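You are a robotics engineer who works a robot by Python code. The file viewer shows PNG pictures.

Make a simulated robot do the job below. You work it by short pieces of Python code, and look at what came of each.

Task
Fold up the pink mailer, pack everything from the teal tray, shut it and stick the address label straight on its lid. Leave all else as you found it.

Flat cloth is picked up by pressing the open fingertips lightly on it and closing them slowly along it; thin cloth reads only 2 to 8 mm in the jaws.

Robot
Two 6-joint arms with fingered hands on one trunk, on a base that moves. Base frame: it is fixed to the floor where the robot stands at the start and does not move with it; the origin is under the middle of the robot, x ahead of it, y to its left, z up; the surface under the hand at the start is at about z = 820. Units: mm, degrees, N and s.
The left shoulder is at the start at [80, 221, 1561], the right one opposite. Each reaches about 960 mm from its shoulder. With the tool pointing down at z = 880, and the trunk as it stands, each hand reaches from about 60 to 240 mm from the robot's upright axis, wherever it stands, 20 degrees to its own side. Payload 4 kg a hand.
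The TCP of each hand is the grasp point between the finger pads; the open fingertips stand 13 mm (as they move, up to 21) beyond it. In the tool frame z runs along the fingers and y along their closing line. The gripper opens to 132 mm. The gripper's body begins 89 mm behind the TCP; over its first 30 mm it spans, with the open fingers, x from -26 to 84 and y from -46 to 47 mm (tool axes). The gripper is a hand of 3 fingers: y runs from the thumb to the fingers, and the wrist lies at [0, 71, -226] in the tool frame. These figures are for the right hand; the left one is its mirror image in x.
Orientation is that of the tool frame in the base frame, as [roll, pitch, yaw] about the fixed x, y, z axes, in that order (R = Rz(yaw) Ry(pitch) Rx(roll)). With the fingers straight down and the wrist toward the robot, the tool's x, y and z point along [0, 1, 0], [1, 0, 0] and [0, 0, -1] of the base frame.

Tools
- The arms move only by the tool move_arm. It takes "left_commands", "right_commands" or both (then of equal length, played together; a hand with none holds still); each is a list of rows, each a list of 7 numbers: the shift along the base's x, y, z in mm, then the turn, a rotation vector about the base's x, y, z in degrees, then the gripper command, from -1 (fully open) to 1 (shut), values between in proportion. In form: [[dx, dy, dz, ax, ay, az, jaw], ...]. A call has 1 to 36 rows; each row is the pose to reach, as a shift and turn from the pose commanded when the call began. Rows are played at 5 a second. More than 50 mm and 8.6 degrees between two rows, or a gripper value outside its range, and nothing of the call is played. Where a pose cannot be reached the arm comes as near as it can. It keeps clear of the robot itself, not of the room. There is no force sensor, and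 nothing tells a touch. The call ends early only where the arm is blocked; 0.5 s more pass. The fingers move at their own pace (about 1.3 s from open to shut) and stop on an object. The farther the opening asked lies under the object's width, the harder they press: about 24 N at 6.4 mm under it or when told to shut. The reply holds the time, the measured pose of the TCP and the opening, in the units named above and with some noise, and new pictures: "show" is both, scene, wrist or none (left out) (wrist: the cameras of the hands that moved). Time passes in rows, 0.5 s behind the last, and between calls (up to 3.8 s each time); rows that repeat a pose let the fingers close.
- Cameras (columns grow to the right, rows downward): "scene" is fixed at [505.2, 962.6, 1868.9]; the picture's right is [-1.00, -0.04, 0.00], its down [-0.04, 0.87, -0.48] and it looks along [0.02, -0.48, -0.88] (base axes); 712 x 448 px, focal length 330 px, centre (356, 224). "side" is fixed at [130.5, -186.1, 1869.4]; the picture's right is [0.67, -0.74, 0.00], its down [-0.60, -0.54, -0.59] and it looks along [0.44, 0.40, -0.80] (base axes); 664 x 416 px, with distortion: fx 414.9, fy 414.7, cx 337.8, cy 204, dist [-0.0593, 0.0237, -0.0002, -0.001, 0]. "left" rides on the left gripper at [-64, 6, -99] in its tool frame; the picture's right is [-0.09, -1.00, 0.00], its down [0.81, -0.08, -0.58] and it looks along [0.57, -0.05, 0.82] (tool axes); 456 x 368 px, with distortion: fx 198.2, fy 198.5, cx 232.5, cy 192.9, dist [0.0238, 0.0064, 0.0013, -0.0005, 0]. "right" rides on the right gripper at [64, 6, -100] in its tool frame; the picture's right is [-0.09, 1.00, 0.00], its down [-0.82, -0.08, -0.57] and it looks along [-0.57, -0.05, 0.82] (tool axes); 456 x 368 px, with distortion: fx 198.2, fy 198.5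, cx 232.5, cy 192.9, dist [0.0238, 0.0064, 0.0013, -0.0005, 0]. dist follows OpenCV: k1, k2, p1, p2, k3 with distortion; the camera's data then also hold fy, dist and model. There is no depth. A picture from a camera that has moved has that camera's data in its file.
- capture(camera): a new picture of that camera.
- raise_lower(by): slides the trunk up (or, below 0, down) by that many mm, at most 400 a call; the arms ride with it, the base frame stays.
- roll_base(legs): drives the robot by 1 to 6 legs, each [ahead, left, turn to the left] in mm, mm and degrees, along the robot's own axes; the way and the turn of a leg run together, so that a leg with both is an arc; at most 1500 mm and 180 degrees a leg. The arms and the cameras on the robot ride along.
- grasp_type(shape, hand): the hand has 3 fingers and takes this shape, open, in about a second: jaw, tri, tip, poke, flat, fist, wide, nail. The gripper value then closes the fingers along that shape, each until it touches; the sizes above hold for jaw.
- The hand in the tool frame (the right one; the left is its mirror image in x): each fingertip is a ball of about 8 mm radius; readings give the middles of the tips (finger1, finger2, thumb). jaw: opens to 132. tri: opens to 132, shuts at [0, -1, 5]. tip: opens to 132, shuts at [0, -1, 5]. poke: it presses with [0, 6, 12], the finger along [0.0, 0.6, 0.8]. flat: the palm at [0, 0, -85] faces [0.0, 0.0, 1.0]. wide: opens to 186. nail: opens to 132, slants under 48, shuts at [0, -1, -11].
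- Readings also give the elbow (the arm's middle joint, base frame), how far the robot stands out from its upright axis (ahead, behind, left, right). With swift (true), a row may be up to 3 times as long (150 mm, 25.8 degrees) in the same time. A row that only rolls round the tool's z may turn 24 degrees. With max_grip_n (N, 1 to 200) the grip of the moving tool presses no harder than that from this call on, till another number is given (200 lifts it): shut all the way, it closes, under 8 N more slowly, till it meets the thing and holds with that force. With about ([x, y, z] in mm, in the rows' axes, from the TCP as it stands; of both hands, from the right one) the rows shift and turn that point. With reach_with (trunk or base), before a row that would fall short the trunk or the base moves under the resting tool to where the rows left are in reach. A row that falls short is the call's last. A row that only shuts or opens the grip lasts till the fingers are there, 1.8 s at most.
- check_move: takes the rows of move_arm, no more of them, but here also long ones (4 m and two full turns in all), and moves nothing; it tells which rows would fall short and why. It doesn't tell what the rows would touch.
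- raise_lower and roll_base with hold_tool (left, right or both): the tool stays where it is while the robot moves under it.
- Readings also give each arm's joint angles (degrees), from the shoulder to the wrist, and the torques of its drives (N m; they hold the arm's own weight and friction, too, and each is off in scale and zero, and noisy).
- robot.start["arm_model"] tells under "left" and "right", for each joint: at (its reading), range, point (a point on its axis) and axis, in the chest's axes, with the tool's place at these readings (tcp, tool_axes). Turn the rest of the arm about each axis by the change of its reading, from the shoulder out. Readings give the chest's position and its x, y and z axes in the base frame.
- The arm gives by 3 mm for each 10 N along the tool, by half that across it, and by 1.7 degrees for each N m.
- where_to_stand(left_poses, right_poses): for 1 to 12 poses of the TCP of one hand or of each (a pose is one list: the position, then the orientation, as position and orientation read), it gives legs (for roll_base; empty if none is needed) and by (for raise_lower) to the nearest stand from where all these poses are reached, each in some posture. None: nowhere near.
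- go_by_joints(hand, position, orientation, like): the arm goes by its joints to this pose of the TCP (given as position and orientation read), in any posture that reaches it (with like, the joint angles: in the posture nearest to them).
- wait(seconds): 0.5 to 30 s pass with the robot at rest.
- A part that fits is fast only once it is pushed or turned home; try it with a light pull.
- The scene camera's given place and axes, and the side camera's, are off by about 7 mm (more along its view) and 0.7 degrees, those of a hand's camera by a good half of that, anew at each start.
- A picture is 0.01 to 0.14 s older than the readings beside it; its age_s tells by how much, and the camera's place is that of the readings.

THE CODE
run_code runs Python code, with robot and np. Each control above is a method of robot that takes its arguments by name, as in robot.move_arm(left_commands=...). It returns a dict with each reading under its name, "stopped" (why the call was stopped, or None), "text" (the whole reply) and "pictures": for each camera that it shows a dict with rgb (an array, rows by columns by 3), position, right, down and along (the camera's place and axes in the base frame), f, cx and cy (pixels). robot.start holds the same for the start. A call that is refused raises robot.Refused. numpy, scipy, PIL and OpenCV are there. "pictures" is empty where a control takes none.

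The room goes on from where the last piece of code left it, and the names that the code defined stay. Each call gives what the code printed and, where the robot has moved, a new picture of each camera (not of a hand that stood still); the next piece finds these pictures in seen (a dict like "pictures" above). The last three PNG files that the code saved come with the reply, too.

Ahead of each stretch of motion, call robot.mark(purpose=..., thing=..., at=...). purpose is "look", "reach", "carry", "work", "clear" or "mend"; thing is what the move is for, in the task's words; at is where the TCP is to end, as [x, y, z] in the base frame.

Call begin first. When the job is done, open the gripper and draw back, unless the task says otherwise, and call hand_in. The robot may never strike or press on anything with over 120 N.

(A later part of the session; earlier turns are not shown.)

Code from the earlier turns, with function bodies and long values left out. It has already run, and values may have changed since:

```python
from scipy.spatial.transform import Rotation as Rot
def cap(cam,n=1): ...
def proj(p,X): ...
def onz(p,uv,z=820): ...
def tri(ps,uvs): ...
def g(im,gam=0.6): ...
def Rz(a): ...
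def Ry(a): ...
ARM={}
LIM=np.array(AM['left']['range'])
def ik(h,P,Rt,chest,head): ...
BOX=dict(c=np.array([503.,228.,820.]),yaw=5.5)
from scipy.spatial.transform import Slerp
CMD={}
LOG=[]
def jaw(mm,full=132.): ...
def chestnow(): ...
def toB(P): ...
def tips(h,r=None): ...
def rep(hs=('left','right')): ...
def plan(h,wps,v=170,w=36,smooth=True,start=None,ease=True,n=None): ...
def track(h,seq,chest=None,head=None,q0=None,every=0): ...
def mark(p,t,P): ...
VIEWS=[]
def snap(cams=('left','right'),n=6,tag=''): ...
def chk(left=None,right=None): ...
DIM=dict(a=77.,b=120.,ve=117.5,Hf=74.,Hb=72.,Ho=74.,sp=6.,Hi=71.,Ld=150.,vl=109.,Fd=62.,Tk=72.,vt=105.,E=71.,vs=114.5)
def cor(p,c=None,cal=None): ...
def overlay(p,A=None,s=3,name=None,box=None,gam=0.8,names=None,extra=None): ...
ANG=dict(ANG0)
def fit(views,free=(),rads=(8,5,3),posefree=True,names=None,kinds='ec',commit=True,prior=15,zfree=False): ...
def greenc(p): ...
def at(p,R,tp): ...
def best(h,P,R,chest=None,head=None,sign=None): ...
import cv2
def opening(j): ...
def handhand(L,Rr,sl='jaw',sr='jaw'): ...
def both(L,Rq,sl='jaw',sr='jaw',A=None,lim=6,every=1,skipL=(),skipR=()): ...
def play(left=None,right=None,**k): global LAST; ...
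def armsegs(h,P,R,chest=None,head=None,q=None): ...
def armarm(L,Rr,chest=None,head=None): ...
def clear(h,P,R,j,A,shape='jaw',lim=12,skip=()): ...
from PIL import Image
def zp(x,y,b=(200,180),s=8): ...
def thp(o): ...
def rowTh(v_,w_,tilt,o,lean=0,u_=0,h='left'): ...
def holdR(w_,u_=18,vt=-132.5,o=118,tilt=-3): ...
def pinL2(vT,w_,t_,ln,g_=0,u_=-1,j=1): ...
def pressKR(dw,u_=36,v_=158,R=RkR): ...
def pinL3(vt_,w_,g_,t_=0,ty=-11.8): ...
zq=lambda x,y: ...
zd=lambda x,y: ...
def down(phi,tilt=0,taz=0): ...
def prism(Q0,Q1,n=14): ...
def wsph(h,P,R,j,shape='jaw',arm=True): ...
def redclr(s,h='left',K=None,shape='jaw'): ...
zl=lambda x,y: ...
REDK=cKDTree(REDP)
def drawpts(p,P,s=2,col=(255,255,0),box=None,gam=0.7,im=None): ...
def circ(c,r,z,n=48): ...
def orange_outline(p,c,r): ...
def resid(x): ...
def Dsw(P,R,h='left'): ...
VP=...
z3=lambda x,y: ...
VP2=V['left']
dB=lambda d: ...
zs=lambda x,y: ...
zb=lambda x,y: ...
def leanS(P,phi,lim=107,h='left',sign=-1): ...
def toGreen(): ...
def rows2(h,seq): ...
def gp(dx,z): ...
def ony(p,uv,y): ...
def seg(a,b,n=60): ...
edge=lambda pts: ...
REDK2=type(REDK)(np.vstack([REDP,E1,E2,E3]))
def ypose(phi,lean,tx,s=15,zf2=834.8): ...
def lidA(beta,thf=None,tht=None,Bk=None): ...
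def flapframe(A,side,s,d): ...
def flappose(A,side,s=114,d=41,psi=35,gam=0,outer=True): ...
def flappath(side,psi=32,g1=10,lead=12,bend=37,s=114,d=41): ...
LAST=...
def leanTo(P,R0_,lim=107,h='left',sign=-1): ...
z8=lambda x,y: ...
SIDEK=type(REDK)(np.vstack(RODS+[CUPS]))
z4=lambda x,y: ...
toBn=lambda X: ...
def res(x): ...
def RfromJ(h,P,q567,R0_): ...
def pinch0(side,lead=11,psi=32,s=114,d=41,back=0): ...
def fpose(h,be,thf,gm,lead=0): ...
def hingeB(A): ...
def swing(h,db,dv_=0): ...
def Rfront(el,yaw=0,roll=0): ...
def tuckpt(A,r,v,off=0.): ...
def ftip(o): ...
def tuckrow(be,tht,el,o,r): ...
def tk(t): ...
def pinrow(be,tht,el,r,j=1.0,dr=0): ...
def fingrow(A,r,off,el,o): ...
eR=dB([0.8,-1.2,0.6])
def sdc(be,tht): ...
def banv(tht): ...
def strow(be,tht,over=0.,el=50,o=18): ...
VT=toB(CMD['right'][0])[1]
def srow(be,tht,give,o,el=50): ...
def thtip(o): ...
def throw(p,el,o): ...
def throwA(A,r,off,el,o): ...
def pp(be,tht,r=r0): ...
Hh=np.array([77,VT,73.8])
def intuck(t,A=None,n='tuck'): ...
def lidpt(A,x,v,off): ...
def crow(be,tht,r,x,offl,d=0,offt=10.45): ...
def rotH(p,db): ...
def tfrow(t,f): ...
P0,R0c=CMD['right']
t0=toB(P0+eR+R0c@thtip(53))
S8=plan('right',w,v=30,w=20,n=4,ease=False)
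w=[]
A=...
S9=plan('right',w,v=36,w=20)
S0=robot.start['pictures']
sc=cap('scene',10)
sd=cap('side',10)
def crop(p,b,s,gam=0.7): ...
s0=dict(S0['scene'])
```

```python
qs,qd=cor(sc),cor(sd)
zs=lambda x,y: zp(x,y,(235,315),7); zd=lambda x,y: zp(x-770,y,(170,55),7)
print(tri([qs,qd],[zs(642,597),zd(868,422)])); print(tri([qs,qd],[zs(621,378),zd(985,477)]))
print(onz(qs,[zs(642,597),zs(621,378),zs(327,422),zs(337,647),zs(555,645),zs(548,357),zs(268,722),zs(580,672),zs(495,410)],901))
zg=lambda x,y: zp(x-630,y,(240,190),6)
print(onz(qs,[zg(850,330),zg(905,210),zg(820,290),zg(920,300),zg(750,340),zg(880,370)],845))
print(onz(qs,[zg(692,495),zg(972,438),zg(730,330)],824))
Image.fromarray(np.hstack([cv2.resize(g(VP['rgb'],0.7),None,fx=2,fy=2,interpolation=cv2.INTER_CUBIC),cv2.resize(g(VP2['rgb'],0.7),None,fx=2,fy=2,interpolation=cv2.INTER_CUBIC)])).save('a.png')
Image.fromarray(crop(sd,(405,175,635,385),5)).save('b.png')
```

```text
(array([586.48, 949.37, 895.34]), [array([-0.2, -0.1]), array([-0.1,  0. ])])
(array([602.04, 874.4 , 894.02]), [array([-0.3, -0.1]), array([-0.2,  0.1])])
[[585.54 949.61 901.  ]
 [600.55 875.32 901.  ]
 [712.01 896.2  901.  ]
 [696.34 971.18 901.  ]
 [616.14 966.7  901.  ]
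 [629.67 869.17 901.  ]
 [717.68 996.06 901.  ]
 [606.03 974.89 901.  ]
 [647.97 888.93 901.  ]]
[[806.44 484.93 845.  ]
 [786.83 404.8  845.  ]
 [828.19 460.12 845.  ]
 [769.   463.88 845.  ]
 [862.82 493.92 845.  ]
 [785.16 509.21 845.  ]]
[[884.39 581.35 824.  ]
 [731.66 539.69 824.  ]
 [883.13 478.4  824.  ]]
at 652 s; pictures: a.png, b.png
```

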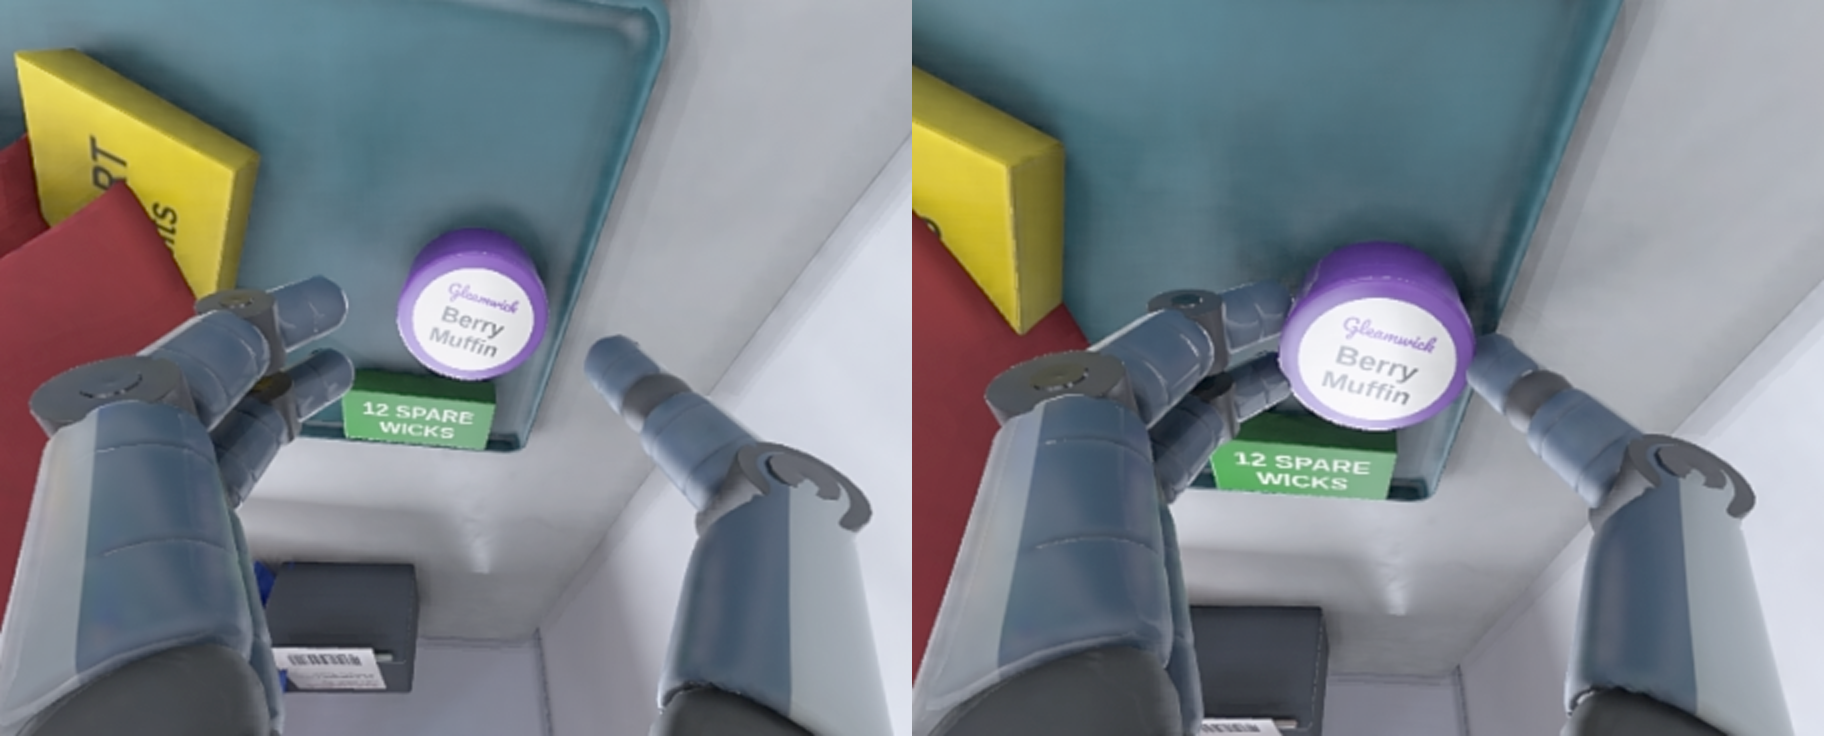

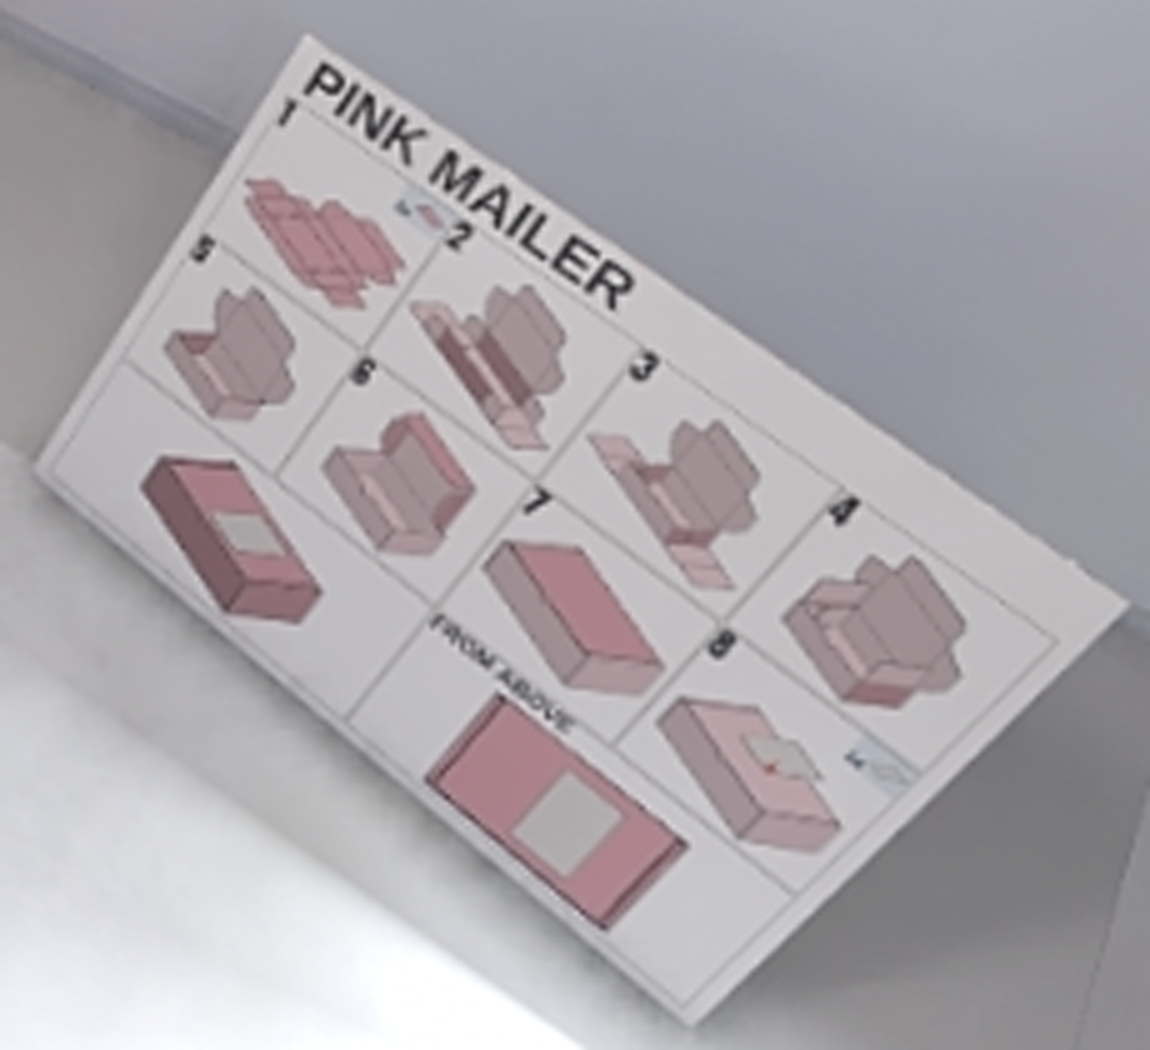

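```python
print(DIM)
src=np.float32([(502,693),(688,845),(607,930),(424,778)]); Wb,Db=123,79
dst=np.float32([(-Wb,-Db),(Wb,-Db),(Wb,Db),(-Wb,Db)])
Hm=cv2.getPerspectiveTransform(src,dst)
print(cv2.perspectiveTransform(np.float32([[(567,768),(622,817),(566,876),(511,828)]]),Hm))
big=crop(sd,(405,175,635,385),5)
M=np.array([[3,0,450],[0,3,320],[0,0,1.]])@Hm
im=cv2.warpPerspective(big,M,(900,640),flags=cv2.INTER_CUBIC)
for x in range(-120,121,20): cv2.line(im,(450+3*x,0),(450+3*x,12),(0,0,255),1)
cv2.line(im,(450,0),(450,640),(0,0,255),1); cv2.line(im,(0,320),(900,320),(0,0,255),1)
Image.fromarray(im).save('a.png')
Image.fromarray(crop(VP,(120,270,230,368),10,0.55)).save('b.png')
print(VP['position'])
# best right-hand view of the card
for p in VIEWS[-40:]:
    if p['cam']=='right': print(np.round(p['position']),np.round(p['along'],2),np.round(proj(cor(p),np.array([[675,-250,860.]]))))
```

```text
{'a': 76.71227650529207, 'b': 120.00669094049789, 've': 117.12653980980171, 'Hf': 72.70197648535084, 'Hb': 72.34991005283844, 'Ho': 74.5, 'sp': 6.0, 'Hi': 71.7, 'Ld': 148.222271427882, 'vl': 109.11113027263761, 'Fd': 64.04428174355282, 'Tk': 67.71402794512782, 'vt': 104.48746168022332, 'E': 72.2941783666863, 'vs': 114.55649480740374}
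[[[-20.74 -56.09]
  [ 54.79 -51.98]
  [ 54.52  58.04]
  [-20.8   55.49]]]
[247.3 939.4 976.8]
[349. 237. 946.] [ 0.53 -0.53 -0.66] [[318. 299.]]
[ 383.  241. 1001.] [ 0.53 -0.52 -0.67] [[289. 294.]]
[ 383.  241. 1001.] [ 0.53 -0.52 -0.67] [[289. 294.]]
[ 318.  235. 1001.] [ 0.81 -0.49 -0.31] [[235. 272.]]
[ 324.  236. 1033.] [ 0.84 -0.49 -0.23] [[212. 275.]]
[355. 239. 904.] [ 0.83 -0.49  0.26] [[195. 313.]]
[ 324.  235. 1050.] [ 0.75 -0.49 -0.44] [[239. 267.]]
[ 411.  244. 1036.] [ 0.6  -0.51 -0.61] [[259. 292.]]
[ 393.  244. 1005.] [ 0.63 -0.51 -0.58] [[267. 293.]]
[396. 243. 975.] [ 0.45 -0.53 -0.72] [[308. 313.]]
at 652 s; pictures: a.png, b.png
```

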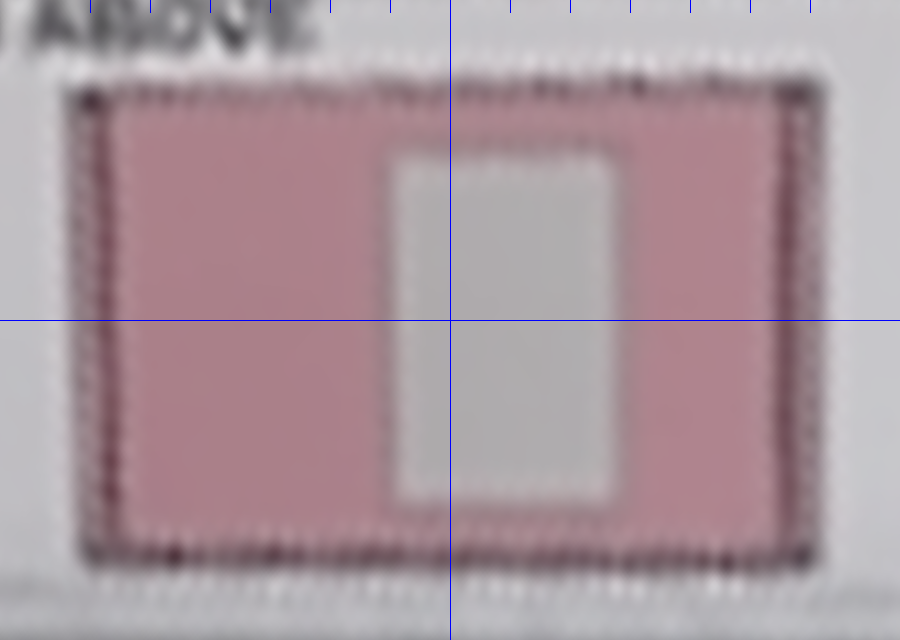

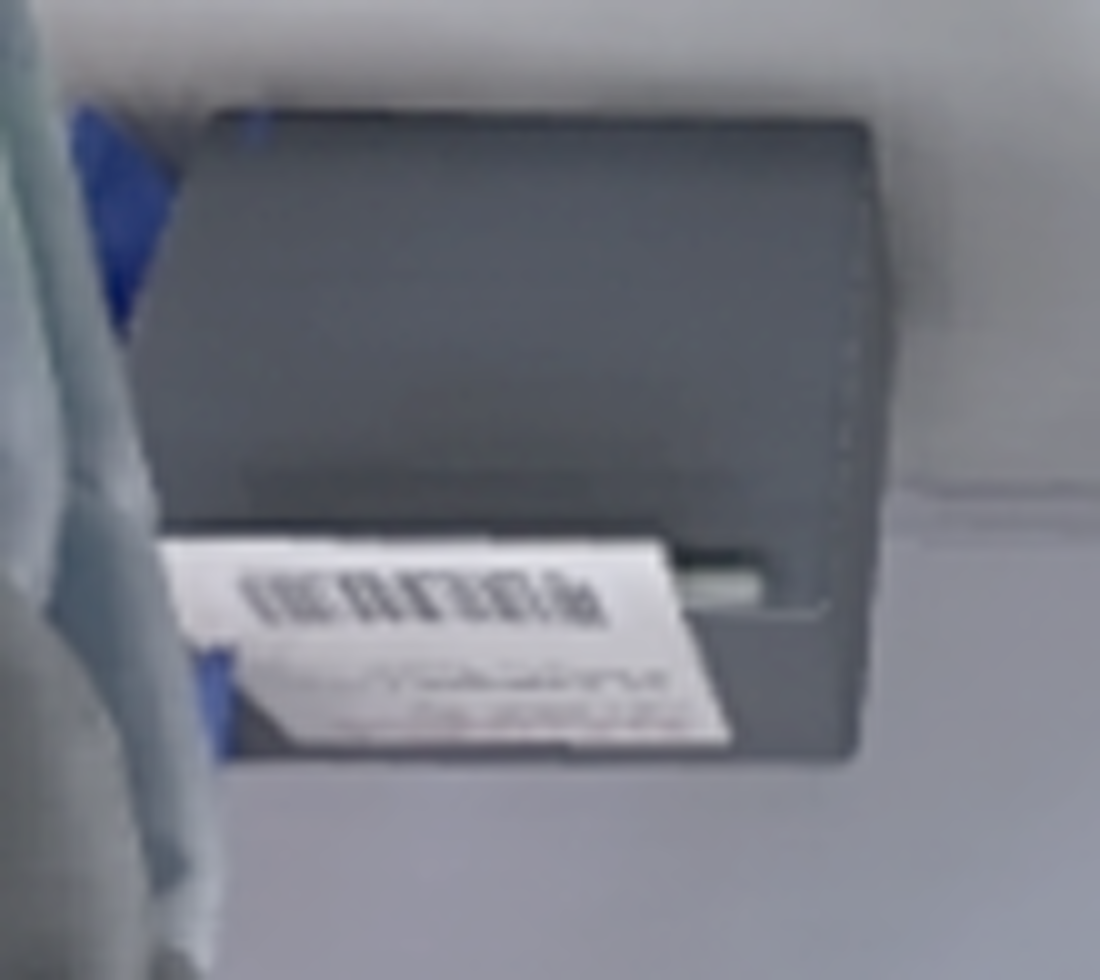

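```python
qv=cor(VP); zv=lambda x,y: zp(x,y,(120,270),10)
FLc=tri([qs,qd,qv],[zs(642,597),zd(868,422),zv(665,541)]); print('FL',FLc)
print('BL',tri([qs,qv],[zs(337,647),zv(731,741)])); print('BR',tri([qs,qv],[zs(327,422),zv(295,742)]))
print('bar L',tri([qs,qv,qd],[zs(557,645),zv(762,580),zd(897,385)]))
print('disp top back-left',tri([qs,qv],[zs(268,722),zv(855,757)]))
print('disp bottom front',onz(qv,[zv(215,113),zv(868,122)],822),onz(qd,[zd(925,485),zd(1095,555)],822))
print('disp top front-left',tri([qs,qv],[zs(545,678),zv(828,612)]))
print('blue',tri([qs,qd],[zs(495,410),zd(1040,410)]))
print(REDK.data.min(0),REDK.data.max(0),REDK2.data.min(0),REDK2.data.max(0)); print(ARM['left'],LIM)
print(LAST['text'])
```

```text
FL (array([586.62, 950.3 , 895.17]), [array([-0.3,  0.3]), array([-0.2, -0.1]), array([-0.9, -0.4])])
BL (array([696.88, 971.88, 897.96]), [array([-0. ,  0.3]), array([-0.4, -0. ])])
BR (array([712.64, 896.71, 898.26]), [array([-0.1,  0.3]), array([-0.5, -0. ])])
bar L (array([615.86, 967.19, 891.79]), [array([0.2, 0.3]), array([-0.6, -0.7]), array([ 0. , -0.4])])
disp top back-left (array([718.8 , 996.96, 895.46]), [array([-0. ,  0.3]), array([-0.4, -0. ])])
disp bottom front [[642.38 861.96 822.  ]
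 [618.42 977.13 822.  ]] [[612.7  971.39 822.  ]
 [640.58 862.75 822.  ]]
disp top front-left (array([619.21, 978.3 , 895.37]), [array([-0. ,  0.4]), array([-0.6, -0. ])])
blue (array([648.33, 888.74, 898.55]), [array([-0.,  0.]), array([-0., -0.])])
[308. 721. 826.] [ 499.  873. 1220.] [308. 721. 825.] [ 499.  873. 1220.]
{'sh': array([ 74.6, 219.4,   0.6]), 'R0': array([[ 0.  ,  0.76,  0.65],
       [ 1.  , -0.  ,  0.  ],
       [ 0.  ,  0.65, -0.76]]), 'wr': array([  -0.01,   70.74, -225.57]), 'ax': array([[-0., -0.,  1.],
       [-0., -1., -0.],
       [ 0.,  0.,  0.],
       [-0., -1., -0.],
       [-0., -0.,  1.],
       [-0., -1., -0.],
       [-0., -0.,  1.]])} [[-107.  107.]
 [ -66.  124.]
 [   0.    0.]
 [   2.  147.]
 [-164.  164.]
 [-115.  115.]
 [-172.  172.]]
t: 652.5
left_position: [614.0, 232.2, 882.9]
left_orientation: [168.1, 0.0, 11.5]
left_opening: 59.4
left_shape: jaw
left_fingertips: [[-11.8, 38.2, 5.4], [12.6, 38.6, 5.4], [0.0, -39.7, 4.3]]
left_joint angles: [-28.8, 29.9, 0.0, 55.2, -23.4, -100.9, -56.6]
left_joint torques: [-1.87, 17.12, -1.41, 6.07, -0.27, -0.3, -0.26]
left_elbow: [304.1, 344.4, 1187.2]
right_position: [451.1, 184.3, 888.7]
right_orientation: [147.8, 0.1, 95.9]
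right_opening: 52.7
right_shape: jaw
right_fingertips: [[11.9, 35.5, 5.5], [-12.3, 35.3, 4.7], [-0.2, -35.6, 5.2]]
right_joint angles: [-32.4, -11.4, 0.0, 107.7, 4.1, -102.8, 32.9]
right_joint torques: [-0.19, 4.23, 0.58, 6.25, -0.06, -0.49, 0.09]
right_elbow: [117.7, -35.0, 1116.0]
right joints allow a turn about the tool's z of: [120.0, -210.0]
trunk travel left (down, up): [-745.0, 95.0]
robot x, y, heading: [44.7, 202.8, 5.7]
stands out: [625.0, 290.0, 318.0, 320.0]
chest position: [49.1, 201.6, 1492.1]
chest axes: [[0.995, 0.0994, -0.0021], [-0.0994, 0.995, 0.0004], [0.0021, -0.0002, 1.0]]
at 652 s; pictures: none, as the robot has not moved
```

```python
from scipy.spatial import cKDTree
# blue cloth
bt=[((60,93),(1320,93)),((88,182),(1250,82)),((80,275),(1208,60)),((325,117),(1152,183)),((328,207),(1103,160)),((360,293),(1040,150)),((557,228),(1165,602)),((558,302),(1118,577))]
BP=[tri([qs,qd],[zs(*a),zd(*b_)]) for a,b_ in bt]
for x in BP: print(np.round(x[0]),x[1])
BP=[x[0] for x in BP]+[np.array([648,889,898.]),onz(qd,[zd(1257,540)],822)[0]]; print(BP[-1])
def quadpts(a,b_,c,d,n=14):
    s,t=np.meshgrid(np.linspace(0,1,n),np.linspace(0,1,2*n)); s=s.reshape(-1,1); t=t.reshape(-1,1)
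    return (a*(1-s)+b_*s)*(1-t)+(c*(1-s)+d*s)*t
pts=np.vstack([quadpts(BP[3],BP[0],BP[6],BP[9]),quadpts(BP[3],BP[4],BP[6],BP[7]),quadpts(BP[4],BP[5],BP[7],BP[8]),quadpts(BP[5],BP[2],BP[8],BP[8]+[95,10,0])])
BLUEK=cKDTree(pts)
LY=11.3; L0=np.array([594.3,912.3,895.0])
def LB(a,b_,z=0): return L0+Rz(LY)@np.array([a,b_,z],float)
def labrow(a,b_,psi,el,o,z=0):
    R=Rz(LY)@Rfront(el,psi); return (LB(a,b_,z)-R@np.array([0,-0.5,4.5]),R,jaw(o))
c_,hd=chestnow(); keep=LAST['chest position']
for cz in (1420,1340,1260):
    LAST['chest position']=[c_[0],c_[1],cz]
    for psi,b_ in ((-30,22),(-20,22),(-10,22),(0,22),(35,-20),(45,-22),(55,-22),(65,-22)):
        o_=''
        for el in (5,20):
            s=labrow(15,b_,psi,el,24); m,q_=best('left',*s[:2])
            o_+='| el%d D%d m%d red%s blue%s side%s '%(el,Dsw(*s[:2]),m,redclr(s,K=REDK2),redclr(s,K=BLUEK),redclr(s,K=SIDEK)[0])
        print(cz,psi,o_)
LAST['chest position']=keep
```

```text
[ 791.  807. 1046.] [array([-0.2, -0.1]), array([-0.1,  0.1])]
[ 774.  836. 1048.] [array([0., 0.]), array([-0., -0.])]
[ 772.  865. 1047.] [array([-0.3, -0.1]), array([-0.2,  0.1])]
[ 697.  811. 1047.] [array([0., 0.]), array([ 0., -0.])]
[ 691.  840. 1047.] [array([-0.2, -0.1]), array([-0.1,  0.1])]
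[ 676.  867. 1048.] [array([-0.2, -0.1]), array([-0.1,  0.1])]
[643. 810. 822.] [array([-0.3, -0.1]), array([-0.3,  0.1])]
[638. 840. 823.] [array([-0.,  0.]), array([-0., -0.])]
[703.53 809.55 822.  ]
1420 -30 | el5 D782 m-99 red(28, 'fore') blue(52, 'f1tip') side212 | el20 D757 m-99 red(16, 'fore') blue(47, 'f1tip') side256 
1420 -20 | el5 D751 m-99 red(16, 'fore') blue(50, 'f1tip') side205 | el20 D730 m-99 red(6, 'fore') blue(46, 'f1tip') side252 
1420 -10 | el5 D722 m-99 red(-1, 'fore') blue(49, 'f1tip') side203 | el20 D705 m23 red(-16, 'fore') blue(45, 'f1tip') side216 
1420 0 | el5 D698 m28 red(-31, 'fore') blue(48, 'f1tip') side167 | el20 D683 m36 red(-25, 'fore') blue(45, 'f1tip') side181 
1420 35 | el5 D641 m53 red(-10, 'wrist') blue(20, 'f1tip') side133 | el20 D630 m54 red(-34, 'wrist') blue(16, 'f1tip') side148 
1420 45 | el5 D647 m51 red(22, 'wrist') blue(18, 'f1tip') side145 | el20 D635 m53 red(-1, 'wrist') blue(16, 'f1tip') side157 
1420 55 | el5 D660 m46 red(55, 'wrist') blue(18, 'f1tip') side164 | el20 D646 m51 red(28, 'fore') blue(17, 'f1tip') side171 
1420 65 | el5 D680 m38 red(83, 'fore') blue(18, 'f1tip') side190 | el20 D664 m45 red(51, 'fore') blue(17, 'cam') side193 
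1340 -30 | el5 D741 m-99 red(22, 'fore') blue(52, 'f1tip') side200 | el20 D721 m3 red(8, 'fore') blue(47, 'f1tip') side235 
1340 -20 | el5 D708 m21 red(4, 'fore') blue(50, 'f1tip') side155 | el20 D692 m32 red(-11, 'fore') blue(46, 'f1tip') side158 
1340 -10 | el5 D677 m39 red(-24, 'fore') blue(49, 'f1tip') side105 | el20 D665 m37 red(-27, 'fore') blue(45, 'f1tip') side120 
1340 0 | el5 D651 m50 red(-35, 'fore') blue(48, 'f1tip') side78 | el20 D642 m39 red(-39, 'fore') blue(45, 'f1tip') side97 
1340 35 | el5 D590 m63 red(-10, 'wrist') blue(20, 'f1tip') side72 | el20 D585 m41 red(-34, 'wrist') blue(16, 'f1tip') side82 
1340 45 | el5 D596 m60 red(22, 'wrist') blue(18, 'f1tip') side82 | el20 D590 m40 red(-1, 'wrist') blue(16, 'f1tip') side92 
1340 55 | el5 D610 m56 red(55, 'wrist') blue(18, 'f1tip') side96 | el20 D603 m38 red(31, 'wrist') blue(17, 'f1tip') side107 
1340 65 | el5 D631 m51 red(86, 'fore') blue(18, 'f1tip') side117 | el20 D621 m36 red(54, 'fore') blue(17, 'cam') side127 
1260 -30 | el5 D706 m22 red(1, 'fore') blue(52, 'f1tip') side122 | el20 D691 m25 red(-10, 'fore') blue(47, 'f1tip') side129 
1260 -20 | el5 D671 m34 red(-13, 'fore') blue(50, 'f1tip') side65 | el20 D661 m25 red(-19, 'fore') blue(46, 'f1tip') side86 
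1260 -10 | el5 D639 m38 red(-29, 'fore') blue(49, 'f1tip') side29 | el20 D633 m26 red(-33, 'fore') blue(45, 'f1tip') side56 
1260 0 | el5 D611 m42 red(-40, 'fore') blue(48, 'f1tip') side10 | el20 D609 m27 red(-33, 'fore') blue(45, 'f1tip') side38 
1260 35 | el5 D545 m50 red(-10, 'wrist') blue(20, 'f1tip') side37 | el20 D548 m29 red(-34, 'wrist') blue(16, 'f1tip') side44 
1260 45 | el5 D552 m48 red(22, 'wrist') blue(18, 'f1tip') side49 | el20 D554 m28 red(-1, 'wrist') blue(16, 'f1tip') side58 
1260 55 | el5 D568 m45 red(55, 'wrist') blue(18, 'f1tip') side63 | el20 D567 m27 red(31, 'wrist') blue(17, 'f1tip') side74 
1260 65 | el5 D590 m40 red(88, 'wrist') blue(18, 'f1tip') side82 | el20 D587 m25 red(57, 'fore') blue(17, 'cam') side94
at 652 s; pictures: none, as the robot has not moved
```

```python
WL=77.3; VL=-18.0
def placerow(tilt,psi,el,flip=False,ga=15,gb=-22,dz=0,j=1.0):
    Rl=(Rz(180) if flip else np.eye(3))@Ry(tilt)
    far=np.array([-56.7 if flip else 56.7,VL,WL+dz])
    p=far+Rl@np.array([ga-113.4,gb,0]); R=Rl@Rfront(el,psi)
    return at(p,R,(0,-0.5,4.5))+(j,)
print(Ry(30)@[1,0,0])
keep=LAST['chest position']; keepb=LAST['robot x, y, heading']
def setbase(x,y,hd,cz):
    LAST['chest position']=[x+4,y,cz]; LAST['robot x, y, heading']=[x,y,hd]
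for base in ((44.7,202.8,5.7,1420),(44.7,202.8,5.7,1340),(60,50,5.7,1420),(70,-50,5.7,1420),(70,0,25,1420)):
    setbase(*base); print(base)
    for flip in (False,True):
        for tilt in (22,30):
            s=placerow(tilt,48,8,flip); sols=ik('left',*s[:2],*chestnow())
            print('  flip',flip,tilt,'D',Dsw(*s[:2]),[(round(m),np.round(q_[[0,1,3,4,5,6]])) for m,q_ in sols],clear('left',*s,ANG,lim=10,skip=('dL','dR','tuck','eFL','eFR','eBL','eBR','iL','iR')),np.round(armsegs('left',*s[:2])[2]))
    s=labrow(15,-22,48,8,24); print('  pick',[(round(m),np.round(q_[[0,1,3,4,5,6]])) for m,q_ in ik('left',*s[:2],*chestnow())])
LAST['chest position']=keep; LAST['robot x, y, heading']=keepb
```

```text
[ 0.87  0.   -0.5 ]
(44.7, 202.8, 5.7, 1420)
  flip False 22 D 616 [(-2, array([ -59.,   21.,   75.,  -24., -117.,   94.])), (-2, array([-59.,  21.,  75., 156., 117., -86.]))]  [ 412.   15. 1086.]
  flip False 30 D 616 [(-7, array([ -56.,   24.,   75.,  -20., -122.,   89.])), (-7, array([-56.,  24.,  75., 160., 122., -91.]))]  [ 439.   18. 1110.]
  flip True 22 D 629 [(17, array([  -8.,   24.,   71.,   31.,  -98., -126.])), (15, array([  -8.,   24.,   71., -149.,   98.,   54.]))]  [ 634.  409. 1086.]
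  flip True 30 D 593 [(19, array([  -8.,   20.,   82.,   30.,  -96., -127.])), (14, array([  -8.,   20.,   82., -150.,   96.,   53.]))]  [ 606.  406. 1110.]
  pick [(52, array([ 29.,  18.,  65., -23., -46.,  35.])), (7, array([  29.,   18.,   65.,  157.,   46., -145.]))]
(44.7, 202.8, 5.7, 1340)
  flip False 22 D 576 [(-13, array([ -59.,   23.,   86.,  -28., -128.,   88.])), (-13, array([-59.,  23.,  86., 152., 128., -92.]))]  [ 412.   15. 1086.]
  flip False 30 D 580 [(-19, array([ -56.,   26.,   85.,  -23., -134.,   84.])), (-19, array([-56.,  26.,  85., 157., 134., -96.]))]  [ 439.   18. 1110.]
  flip True 22 D 591 [(6, array([  -8.,   25.,   82.,   32., -109., -120.])), (6, array([  -8.,   25.,   82., -148.,  109.,   60.]))]  [ 634.  409. 1086.]
  flip True 30 D 555 [(8, array([  -8.,   22.,   91.,   31., -107., -121.])), (8, array([  -8.,   22.,   91., -149.,  107.,   59.]))]  [ 606.  406. 1110.]
  pick [(56, array([ 29.,  16.,  81., -19., -59.,  29.])), (3, array([  29.,   16.,   81.,  161.,   59., -151.]))]
(60, 50, 5.7, 1420)
  flip False 22 D 517 [(-2, array([ -47.,    2.,  101.,  -29., -117.,   79.])), (-2, array([ -47.,    2.,  101.,  151.,  117., -101.]))]  [ 412.   15. 1086.]
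  flip False 30 D 517 [(-9, array([ -44.,    5.,  101.,  -26., -124.,   73.])), (-9, array([ -44.,    5.,  101.,  154.,  124., -107.]))]  [ 439.   18. 1110.]
  flip True 22 D 630 [(9, array([   9.,   24.,   70.,   29., -106., -141.])), (9, array([   9.,   24.,   70., -151.,  106.,   39.]))]  [ 634.  409. 1086.]
  flip True 30 D 594 [(10, array([   9.,   20.,   81.,   30., -105., -142.])), (10, array([   9.,   20.,   81., -150.,  105.,   38.]))]  [ 606.  406. 1110.]
  pick [(13, array([ 42.,  41.,  26., -17., -27.,  23.])), (1, array([  42.,   41.,   26.,  163.,   27., -157.]))]
(70, -50, 5.7, 1420)
  flip False 22 D 468 [(3, array([ -35.,   -8.,  111.,  -31., -112.,   68.])), (3, array([ -35.,   -8.,  111.,  149.,  112., -112.]))]  [ 412.   15. 1086.]
  flip False 30 D 468 [(-5, array([ -32.,   -4.,  111.,  -29., -120.,   61.])), (-5, array([ -32.,   -4.,  111.,  151.,  120., -119.]))]  [ 439.   18. 1110.]
  flip True 22 D 651 [(7, array([  19.,   29.,   63.,   27., -108., -152.])), (7, array([  19.,   29.,   63., -153.,  108.,   28.]))]  [ 634.  409. 1086.]
  flip True 30 D 616 [(7, array([  20.,   24.,   75.,   29., -108., -153.])), (7, array([  20.,   24.,   75., -151.,  108.,   27.]))]  [ 606.  406. 1110.]
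  pick []
(70, 0, 25, 1420)
  flip False 22 D 539 [(4, array([ -56.,    6.,   96.,  -31., -111.,   70.])), (4, array([ -56.,    6.,   96.,  149.,  111., -110.]))]  [ 412.   15. 1086.]
  flip False 30 D 542 [(-4, array([ -54.,   10.,   95.,  -28., -119.,   64.])), (-4, array([ -54.,   10.,   95.,  152.,  119., -116.]))]  [ 439.   18. 1110.]
  flip True 22 D 697 [(18, array([  -8.,   41.,   42.,   28.,  -97., -149.])), (12, array([  -8.,   41.,   42., -152.,   97.,   31.]))]  [ 634.  409. 1086.]
  flip True 30 D 661 [(16, array([  -8.,   34.,   59.,   29.,  -99., -148.])), (13, array([  -8.,   34.,   59., -151.,   99.,   32.]))]  [ 606.  406. 1110.]
  pick []
at 652 s; pictures: none, as the robot has not moved
```

```python
keep=LAST['chest position']; keepb=LAST['robot x, y, heading']
def pressrow(p,el,yaw,o,roll=0):
    return at(p,Rfront(el,yaw,roll),ftip(o))+(jaw(o),)
try:
    for base in ((44.7,202.8,5.7,1492),(44.7,202.8,5.7,1580),(55,100,5.7,1492),(55,100,5.7,1580),(65,0,5.7,1500),(65,0,5.7,1580),(70,-80,5.7,1500)):
        setbase(*base); sL=placerow(22,46,5,False); mL=best('left',*sL[:2])[0]; res=[]
        for el in (35,45,55,65,75,85):
            for yaw in range(-90,181,15):
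                s=pressrow((46,VL,90),el,yaw,0); m,q_=best('right',*s[:2])
                if m<4: continue
                res.append((armarm(sL,s),el,yaw,round(m),s))
        res.sort(key=lambda x:-x[0])
        print(base,'mL',round(mL),[(r[:4],handhand(sL,r[4],'jaw','jaw')[0]) for r in res[:4]])
    for cz in (1492,1440,1400):
        setbase(44.7,202.8,5.7,cz); sL=placerow(24,48,6,True)
        s=pressrow((-46,VL,90),55,0,30); print(cz,'flip',round(best('left',*sL[:2])[0]),Dsw(*sL[:2]),round(best('right',*s[:2])[0]),armarm(sL,s),handhand(sL,s,'jaw','jaw'),'pick D',Dsw(*labrow(15,-22,48,6,24)[:2]))
        for phi in (0,60,90,120,180,-90,-60):
            o_=''
            for t in (15,25,35):
                P=np.array([790,470,835.]); R=down(phi,t,185); o_+=' t%d D%d m%d'%(t,Dsw(P,R),best('left',P,R,sign=-1)[0])
            print('   cloth phi',phi,o_)
finally:
    LAST['chest position']=keep; LAST['robot x, y, heading']=keepb
```

```text
(44.7, 202.8, 5.7, 1492) mL 11 [((141, 35, 150, 21), 55), ((129, 45, 180, 10), 60), ((112, 45, 165, 22), 57), ((96, 35, 135, 26), 52)]
(44.7, 202.8, 5.7, 1580) mL 14 [((143, 35, 120, 16), 49), ((134, 45, 135, 21), 51), ((134, 55, 180, 12), 58), ((121, 55, 165, 24), 55)]
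(55, 100, 5.7, 1492) mL 9 [((191, 45, 165, 7), 57), ((139, 45, -90, 21), 51), ((136, 35, -75, 16), 49), ((136, 55, 180, 21), 58)]
(55, 100, 5.7, 1580) mL 24 [((173, 85, 0, 16), 22), ((173, 85, 15, 14), 16), ((172, 85, 30, 12), 15), ((172, 85, 45, 13), 21)]
(65, 0, 5.7, 1500) mL 14 [((185, 55, 150, 7), 51), ((177, 85, 75, 10), 41), ((176, 45, 135, 8), 51), ((174, 85, 0, 13), 22)]
(65, 0, 5.7, 1580) mL 26 [((183, 85, -75, 10), 44), ((176, 65, 105, 10), 18), ((169, 55, 105, 16), 19), ((165, 45, 105, 12), 25)]
(70, -80, 5.7, 1500) mL 20 [((171, 65, 105, 6), 18), ((169, 85, 165, 5), 37), ((168, 85, -75, 7), 44), ((149, 65, 90, 17), 11)]
1492 flip 29 669 13 223 (57, 'f1tip', 'f12') pick D 698
   cloth phi 0  t15 D817 m-99 t25 D783 m-99 t35 D755 m-99
   cloth phi 60  t15 D797 m-99 t25 D768 m-99 t35 D746 m-99
   cloth phi 90  t15 D775 m-99 t25 D752 m-99 t35 D737 m-99
   cloth phi 120  t15 D752 m-99 t25 D736 m-99 t35 D728 m-99
   cloth phi 180  t15 D726 m-99 t25 D718 m4 t35 D719 m-10
   cloth phi -90  t15 D771 m-99 t25 D750 m-99 t35 D737 m-99
   cloth phi -60  t15 D793 m-99 t25 D766 m-99 t35 D746 m-99
1440 flip 20 639 4 223 (57, 'f1tip', 'f12') pick D 662
   cloth phi 0  t15 D792 m-99 t25 D756 m-99 t35 D726 m-99
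   cloth phi 60  t15 D770 m-99 t25 D740 m-99 t35 D716 m13
   cloth phi 90  t15 D747 m-99 t25 D722 m-99 t35 D705 m23
   cloth phi 120  t15 D722 m-99 t25 D704 m24 t35 D694 m30
   cloth phi 180  t15 D695 m0 t25 D684 m4 t35 D682 m30
   cloth phi -90  t15 D742 m-99 t25 D720 m6 t35 D705 m23
   cloth phi -60  t15 D766 m-99 t25 D738 m-99 t35 D716 m13
1400 flip 15 617 -3 226 (57, 'f1tip', 'f12') pick D 635
   cloth phi 0  t15 D774 m-99 t25 D738 m-99 t35 D706 m22
   cloth phi 60  t15 D752 m-99 t25 D720 m5 t35 D694 m30
   cloth phi 90  t15 D727 m-99 t25 D701 m26 t35 D682 m37
   cloth phi 120  t15 D701 m26 t25 D681 m37 t35 D669 m42
   cloth phi 180  t15 D672 m-1 t25 D659 m0 t35 D656 m9
   cloth phi -90  t15 D722 m-99 t25 D698 m28 t35 D681 m37
   cloth phi -60  t15 D747 m-99 t25 D717 m10 t35 D694 m30
at 652 s; pictures: none, as the robot has not moved
```

```python
G0=np.array([799,480,845.]); Rg=down(-86,33,184); DZ=55
PL,RL=CMD['left']
wl=[(PL+dB([10,0,12]),RL,None,70),(PL+dB([55,60,75]),None,None),(G0+[-18,0,60+DZ],Rg,jaw(90))]
wl[1]=(wl[1][0],Slerp([0,1],Rot.from_matrix([RL,Rg]))(0.35).as_matrix(),jaw(72))
SL=plan('left',wl,v=190,w=36)
PR,RR=CMD['right']
sW=pressrow((-112,VL,135+DZ),46,0,50)
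SR=plan('right',[(PR+dB([-3,0,22]),RR,None,80),sW],v=130,w=25)
both(SL,SR,lim=5,skipR=('dL','dR','tuck'))
track('left',SL); track('right',SR); print(Dsw(*SL[-1][:2]))
c_,hd=chestnow(); print('at grasp',best('left',G0,Rg,c_-[0,0,DZ],hd,sign=-1), best('left',G0+[-25,-70,8],Rg,c_-[0,0,DZ],hd,sign=-1),best('right',sW[0]-[0,0,DZ],sW[1],c_-[0,0,DZ],hd))
nm,X,rr=wsph('left',G0,Rg,jaw(90)); k=np.argsort(X[:,2]-rr)[:6]; print([(nm[i],np.round(X[i]),round(X[i,2]-rr[i]-822)) for i in k]); print('max x',(X[:,0]+rr).max())
chk(SL,SR)
```

```text
hand-hand min (68, 'cam', 'f11') row 0 of 11
  left 0 f12/Bk:1 f1tip/Bk:1 f12/lid:1 f1tip/lid:3 th2/Bk:3 th2/lid:4
  right 0 f1tip/lid:2 f2tip/lid:2
left 11 rows, margin 11.1 max step 8.1 end [ -8.  30.  60. -47. -70. -62.]
right 7 rows, margin 8.5 max step 5.5 end [ -50.  -21.  130.   -3. -106.   49.]
659
at grasp (22.00548873676034, array([ -8.31,  38.3 ,   0.  ,  35.01, -53.11, -59.46, -48.18])) (33.983704254572984, array([-15.56,  32.32,   0.  ,  46.98, -51.19, -68.71, -48.64])) (8.509718786578048, array([ -50.3 ,  -20.84,    0.  ,  129.77,   -3.07, -106.49,   48.96]))
[('f1tip', array([795., 427., 834.]), 4), ('f12', array([792., 426., 839.]), 9), ('thtip', array([797., 534., 842.]), 12), ('f12', array([789., 425., 844.]), 13), ('th2', array([794., 535., 846.]), 16), ('f12', array([786., 424., 848.]), 17)]
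max x 823.4531860200548
check: ok
at 652 s; pictures: scene, side
```

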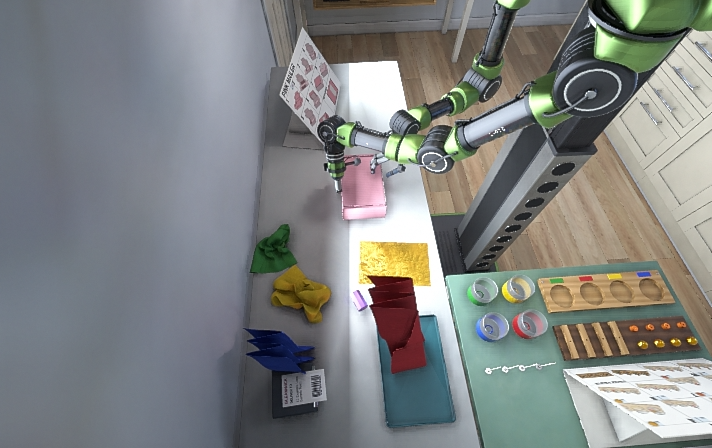

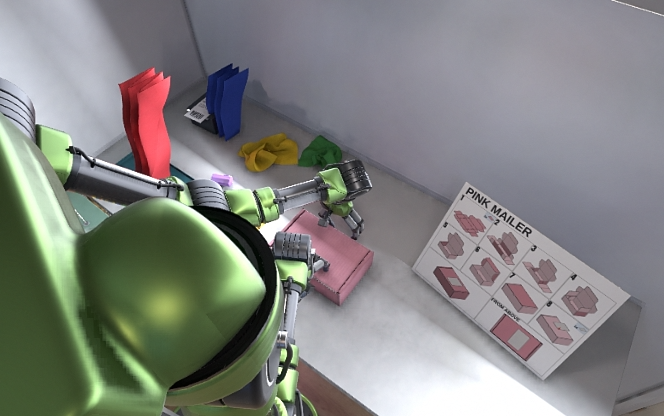

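```python
mark('mend','green cloth: go to put it back where it lay',G0)
play(SL,SR,max_grip_n=12)
LAST=robot.raise_lower(by=-DZ); LOG.append(LAST); print(LAST['stopped'])
for h in ('left','right'): CMD[h]=(CMD[h][0]-[0,0,DZ],CMD[h][1])
rep()
V=snap(('left','right','scene','side'),5)
Image.fromarray(cv2.resize(g(V['left']['rgb'],0.7),None,fx=2,fy=2,interpolation=cv2.INTER_CUBIC)).save('l.png')
Image.fromarray(cv2.resize(g(V['right']['rgb'],0.9),None,fx=2,fy=2,interpolation=cv2.INTER_CUBIC)).save('r.png')
Image.fromarray(np.hstack([crop(V['scene'],(310,130,430,240),6,0.9),crop(V['side'],(260,200,390,310),6,0.9)])).save('sc.png')
```

```text
None
t 657.3 stopped None chest [49.1, 201.2, 1438.2]
left tcpB [287.6 221.4  79.8] err [ 2.2  0.3 -3.2] [0.1 0.1 0.2] open 90.2 jaw
   tips tool [[-11.4, 53.6, 4.6], [11.5, 52.3, 5.4], [0.5, -53.4, 4.5]] 
   tips box [[278.7, 168.1, 69.7], [298.4, 168.7, 81.4], [292.2, 274.7, 76.4]]
   q [-8.6, 29.8, 0.0, 60.1, -47.1, -70.4, -62.0] tau [-1.65, 19.25, -1.53, 7.32, -0.71, 0.36, -0.01]
right tcpB [-137.9  -19.1  116.3] err [ 1.3 -1.1  0.6] [-0.1  0.2 -0.4] open 50.1 jaw
   tips tool [[11.5, 33.6, 4.5], [-12.8, 33.5, 5.2], [-0.2, -35.6, 5.2]] 
   tips box [[-110.5, -7.7, 136.3], [-110.2, -32.0, 135.8], [-160.0, -19.1, 87.9]]
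   q [-50.4, -21.1, 0.0, 130.2, -3.2, -106.8, 49.2] tau [-0.97, 3.62, 0.57, 7.27, -0.27, 0.19, 0.09]
at 657 s; pictures: scene, right, left, side, l.png, r.png, sc.png
```

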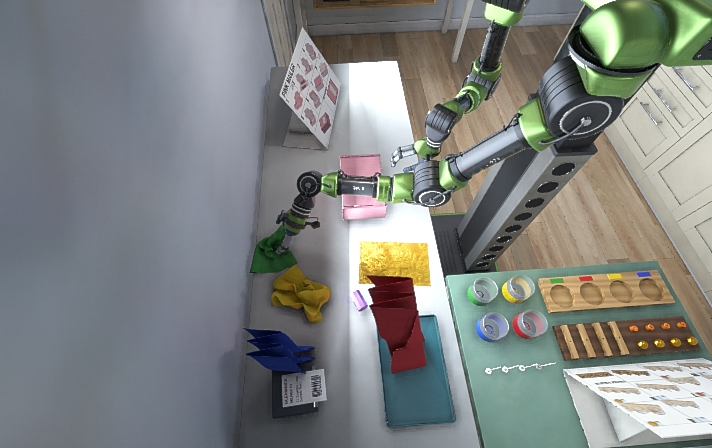

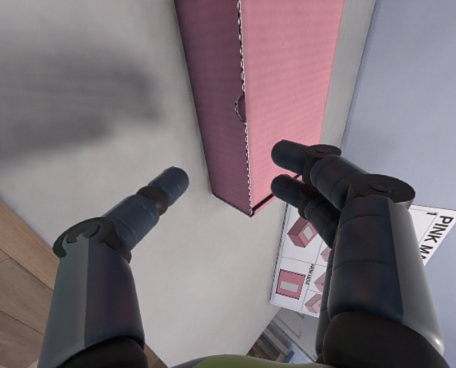

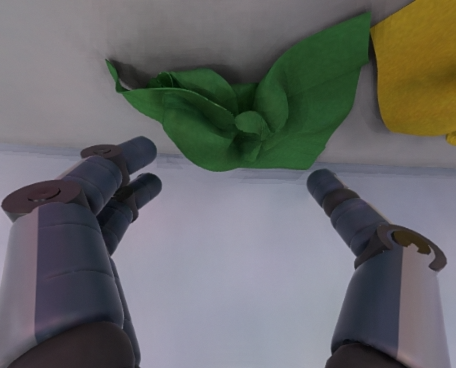

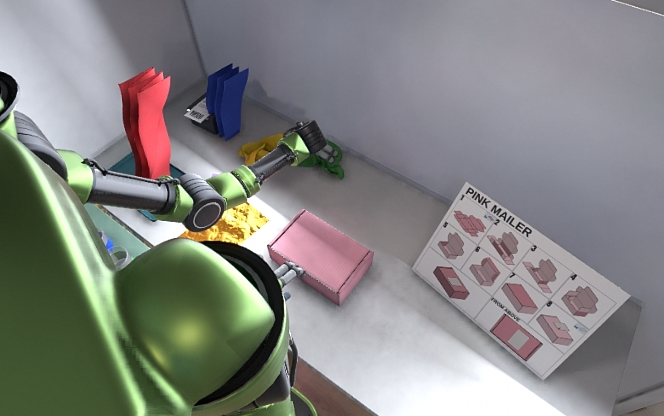

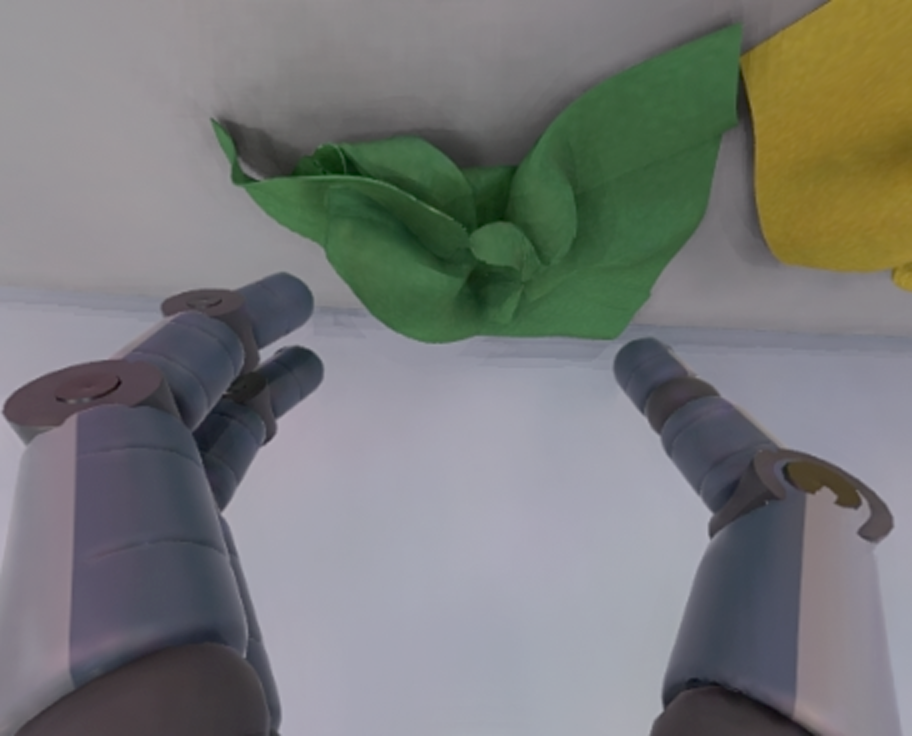

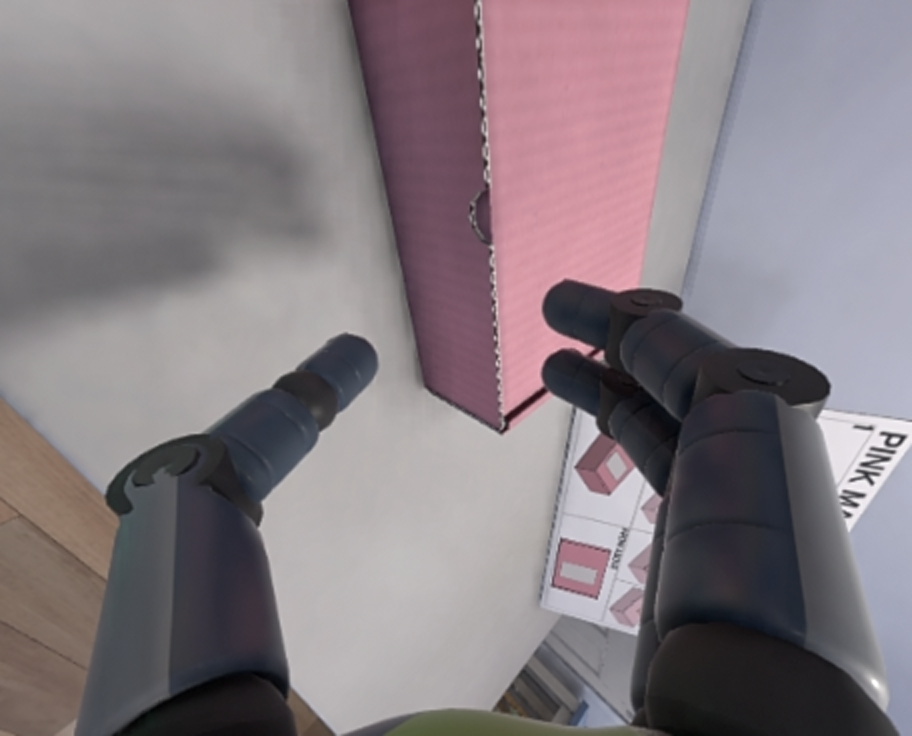

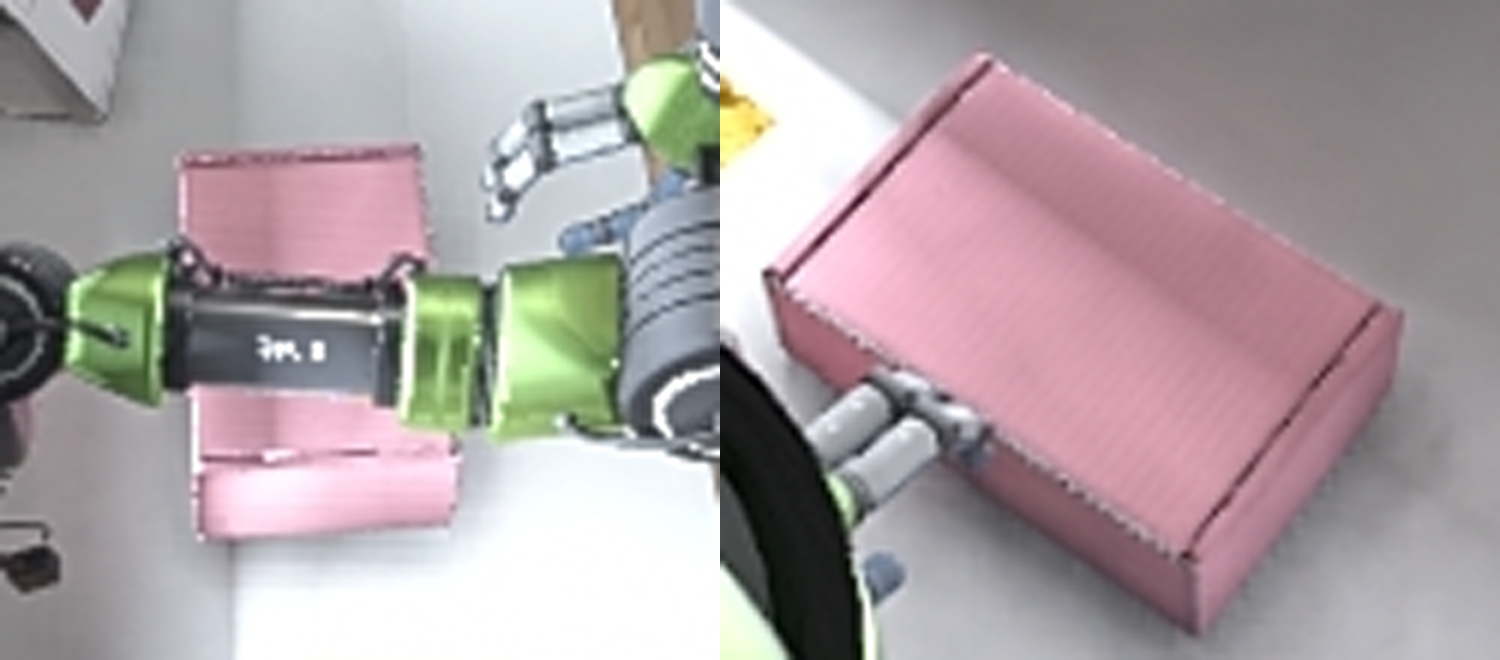

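```python
ql=cor(V['left']); z2=lambda x,y: zp(x,y,(0,0),2)
for z in (824,840,855): print(z,np.round(onz(ql,[z2(500,250),z2(215,120),z2(740,25),z2(615,338),z2(545,190),z2(400,150),z2(420,300),z2(745,60)],z)).tolist())
print(tri([ql,qs],[z2(215,120),zg(918,206)]),tri([ql,qs],[z2(740,25),zg(972,438)]))
im=cv2.resize(g(V['left']['rgb'],0.7),None,fx=2,fy=2,interpolation=cv2.INTER_CUBIC)
for o,c in ((90,(255,255,0)),(10,(255,0,0))):
    for t in ([-12,8+o/2,5],[12,8+o/2,5],[0,-9-o/2,4]):
        uv=(proj(ql,(G0+Rg@np.array(t))[None])[0]+0.5)*2; cv2.circle(im,(int(uv[0]),int(uv[1])),14,c,2)
Image.fromarray(im).save('l.png')
```

```text
824 [[823.0, 498.0, 824.0], [782.0, 392.0, 824.0], [731.0, 539.0, 824.0], [887.0, 588.0, 824.0], [787.0, 507.0, 824.0], [781.0, 452.0, 824.0], [871.0, 463.0, 824.0], [738.0, 546.0, 824.0]]
840 [[805.0, 494.0, 840.0], [769.0, 401.0, 840.0], [725.0, 530.0, 840.0], [861.0, 573.0, 840.0], [774.0, 502.0, 840.0], [768.0, 454.0, 840.0], [847.0, 463.0, 840.0], [730.0, 536.0, 840.0]]
855 [[788.0, 490.0, 855.0], [757.0, 410.0, 855.0], [719.0, 521.0, 855.0], [837.0, 558.0, 855.0], [761.0, 497.0, 855.0], [756.0, 455.0, 855.0], [825.0, 464.0, 855.0], [723.0, 527.0, 855.0]]
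(array([786.3 , 388.35, 819.38]), [array([-0.9,  0.1]), array([-0. ,  0.2])]) (array([731.76, 539.34, 823.07]), [array([-0.2,  0.3]), array([0., 0.])])
at 657 s; pictures: l.png
```

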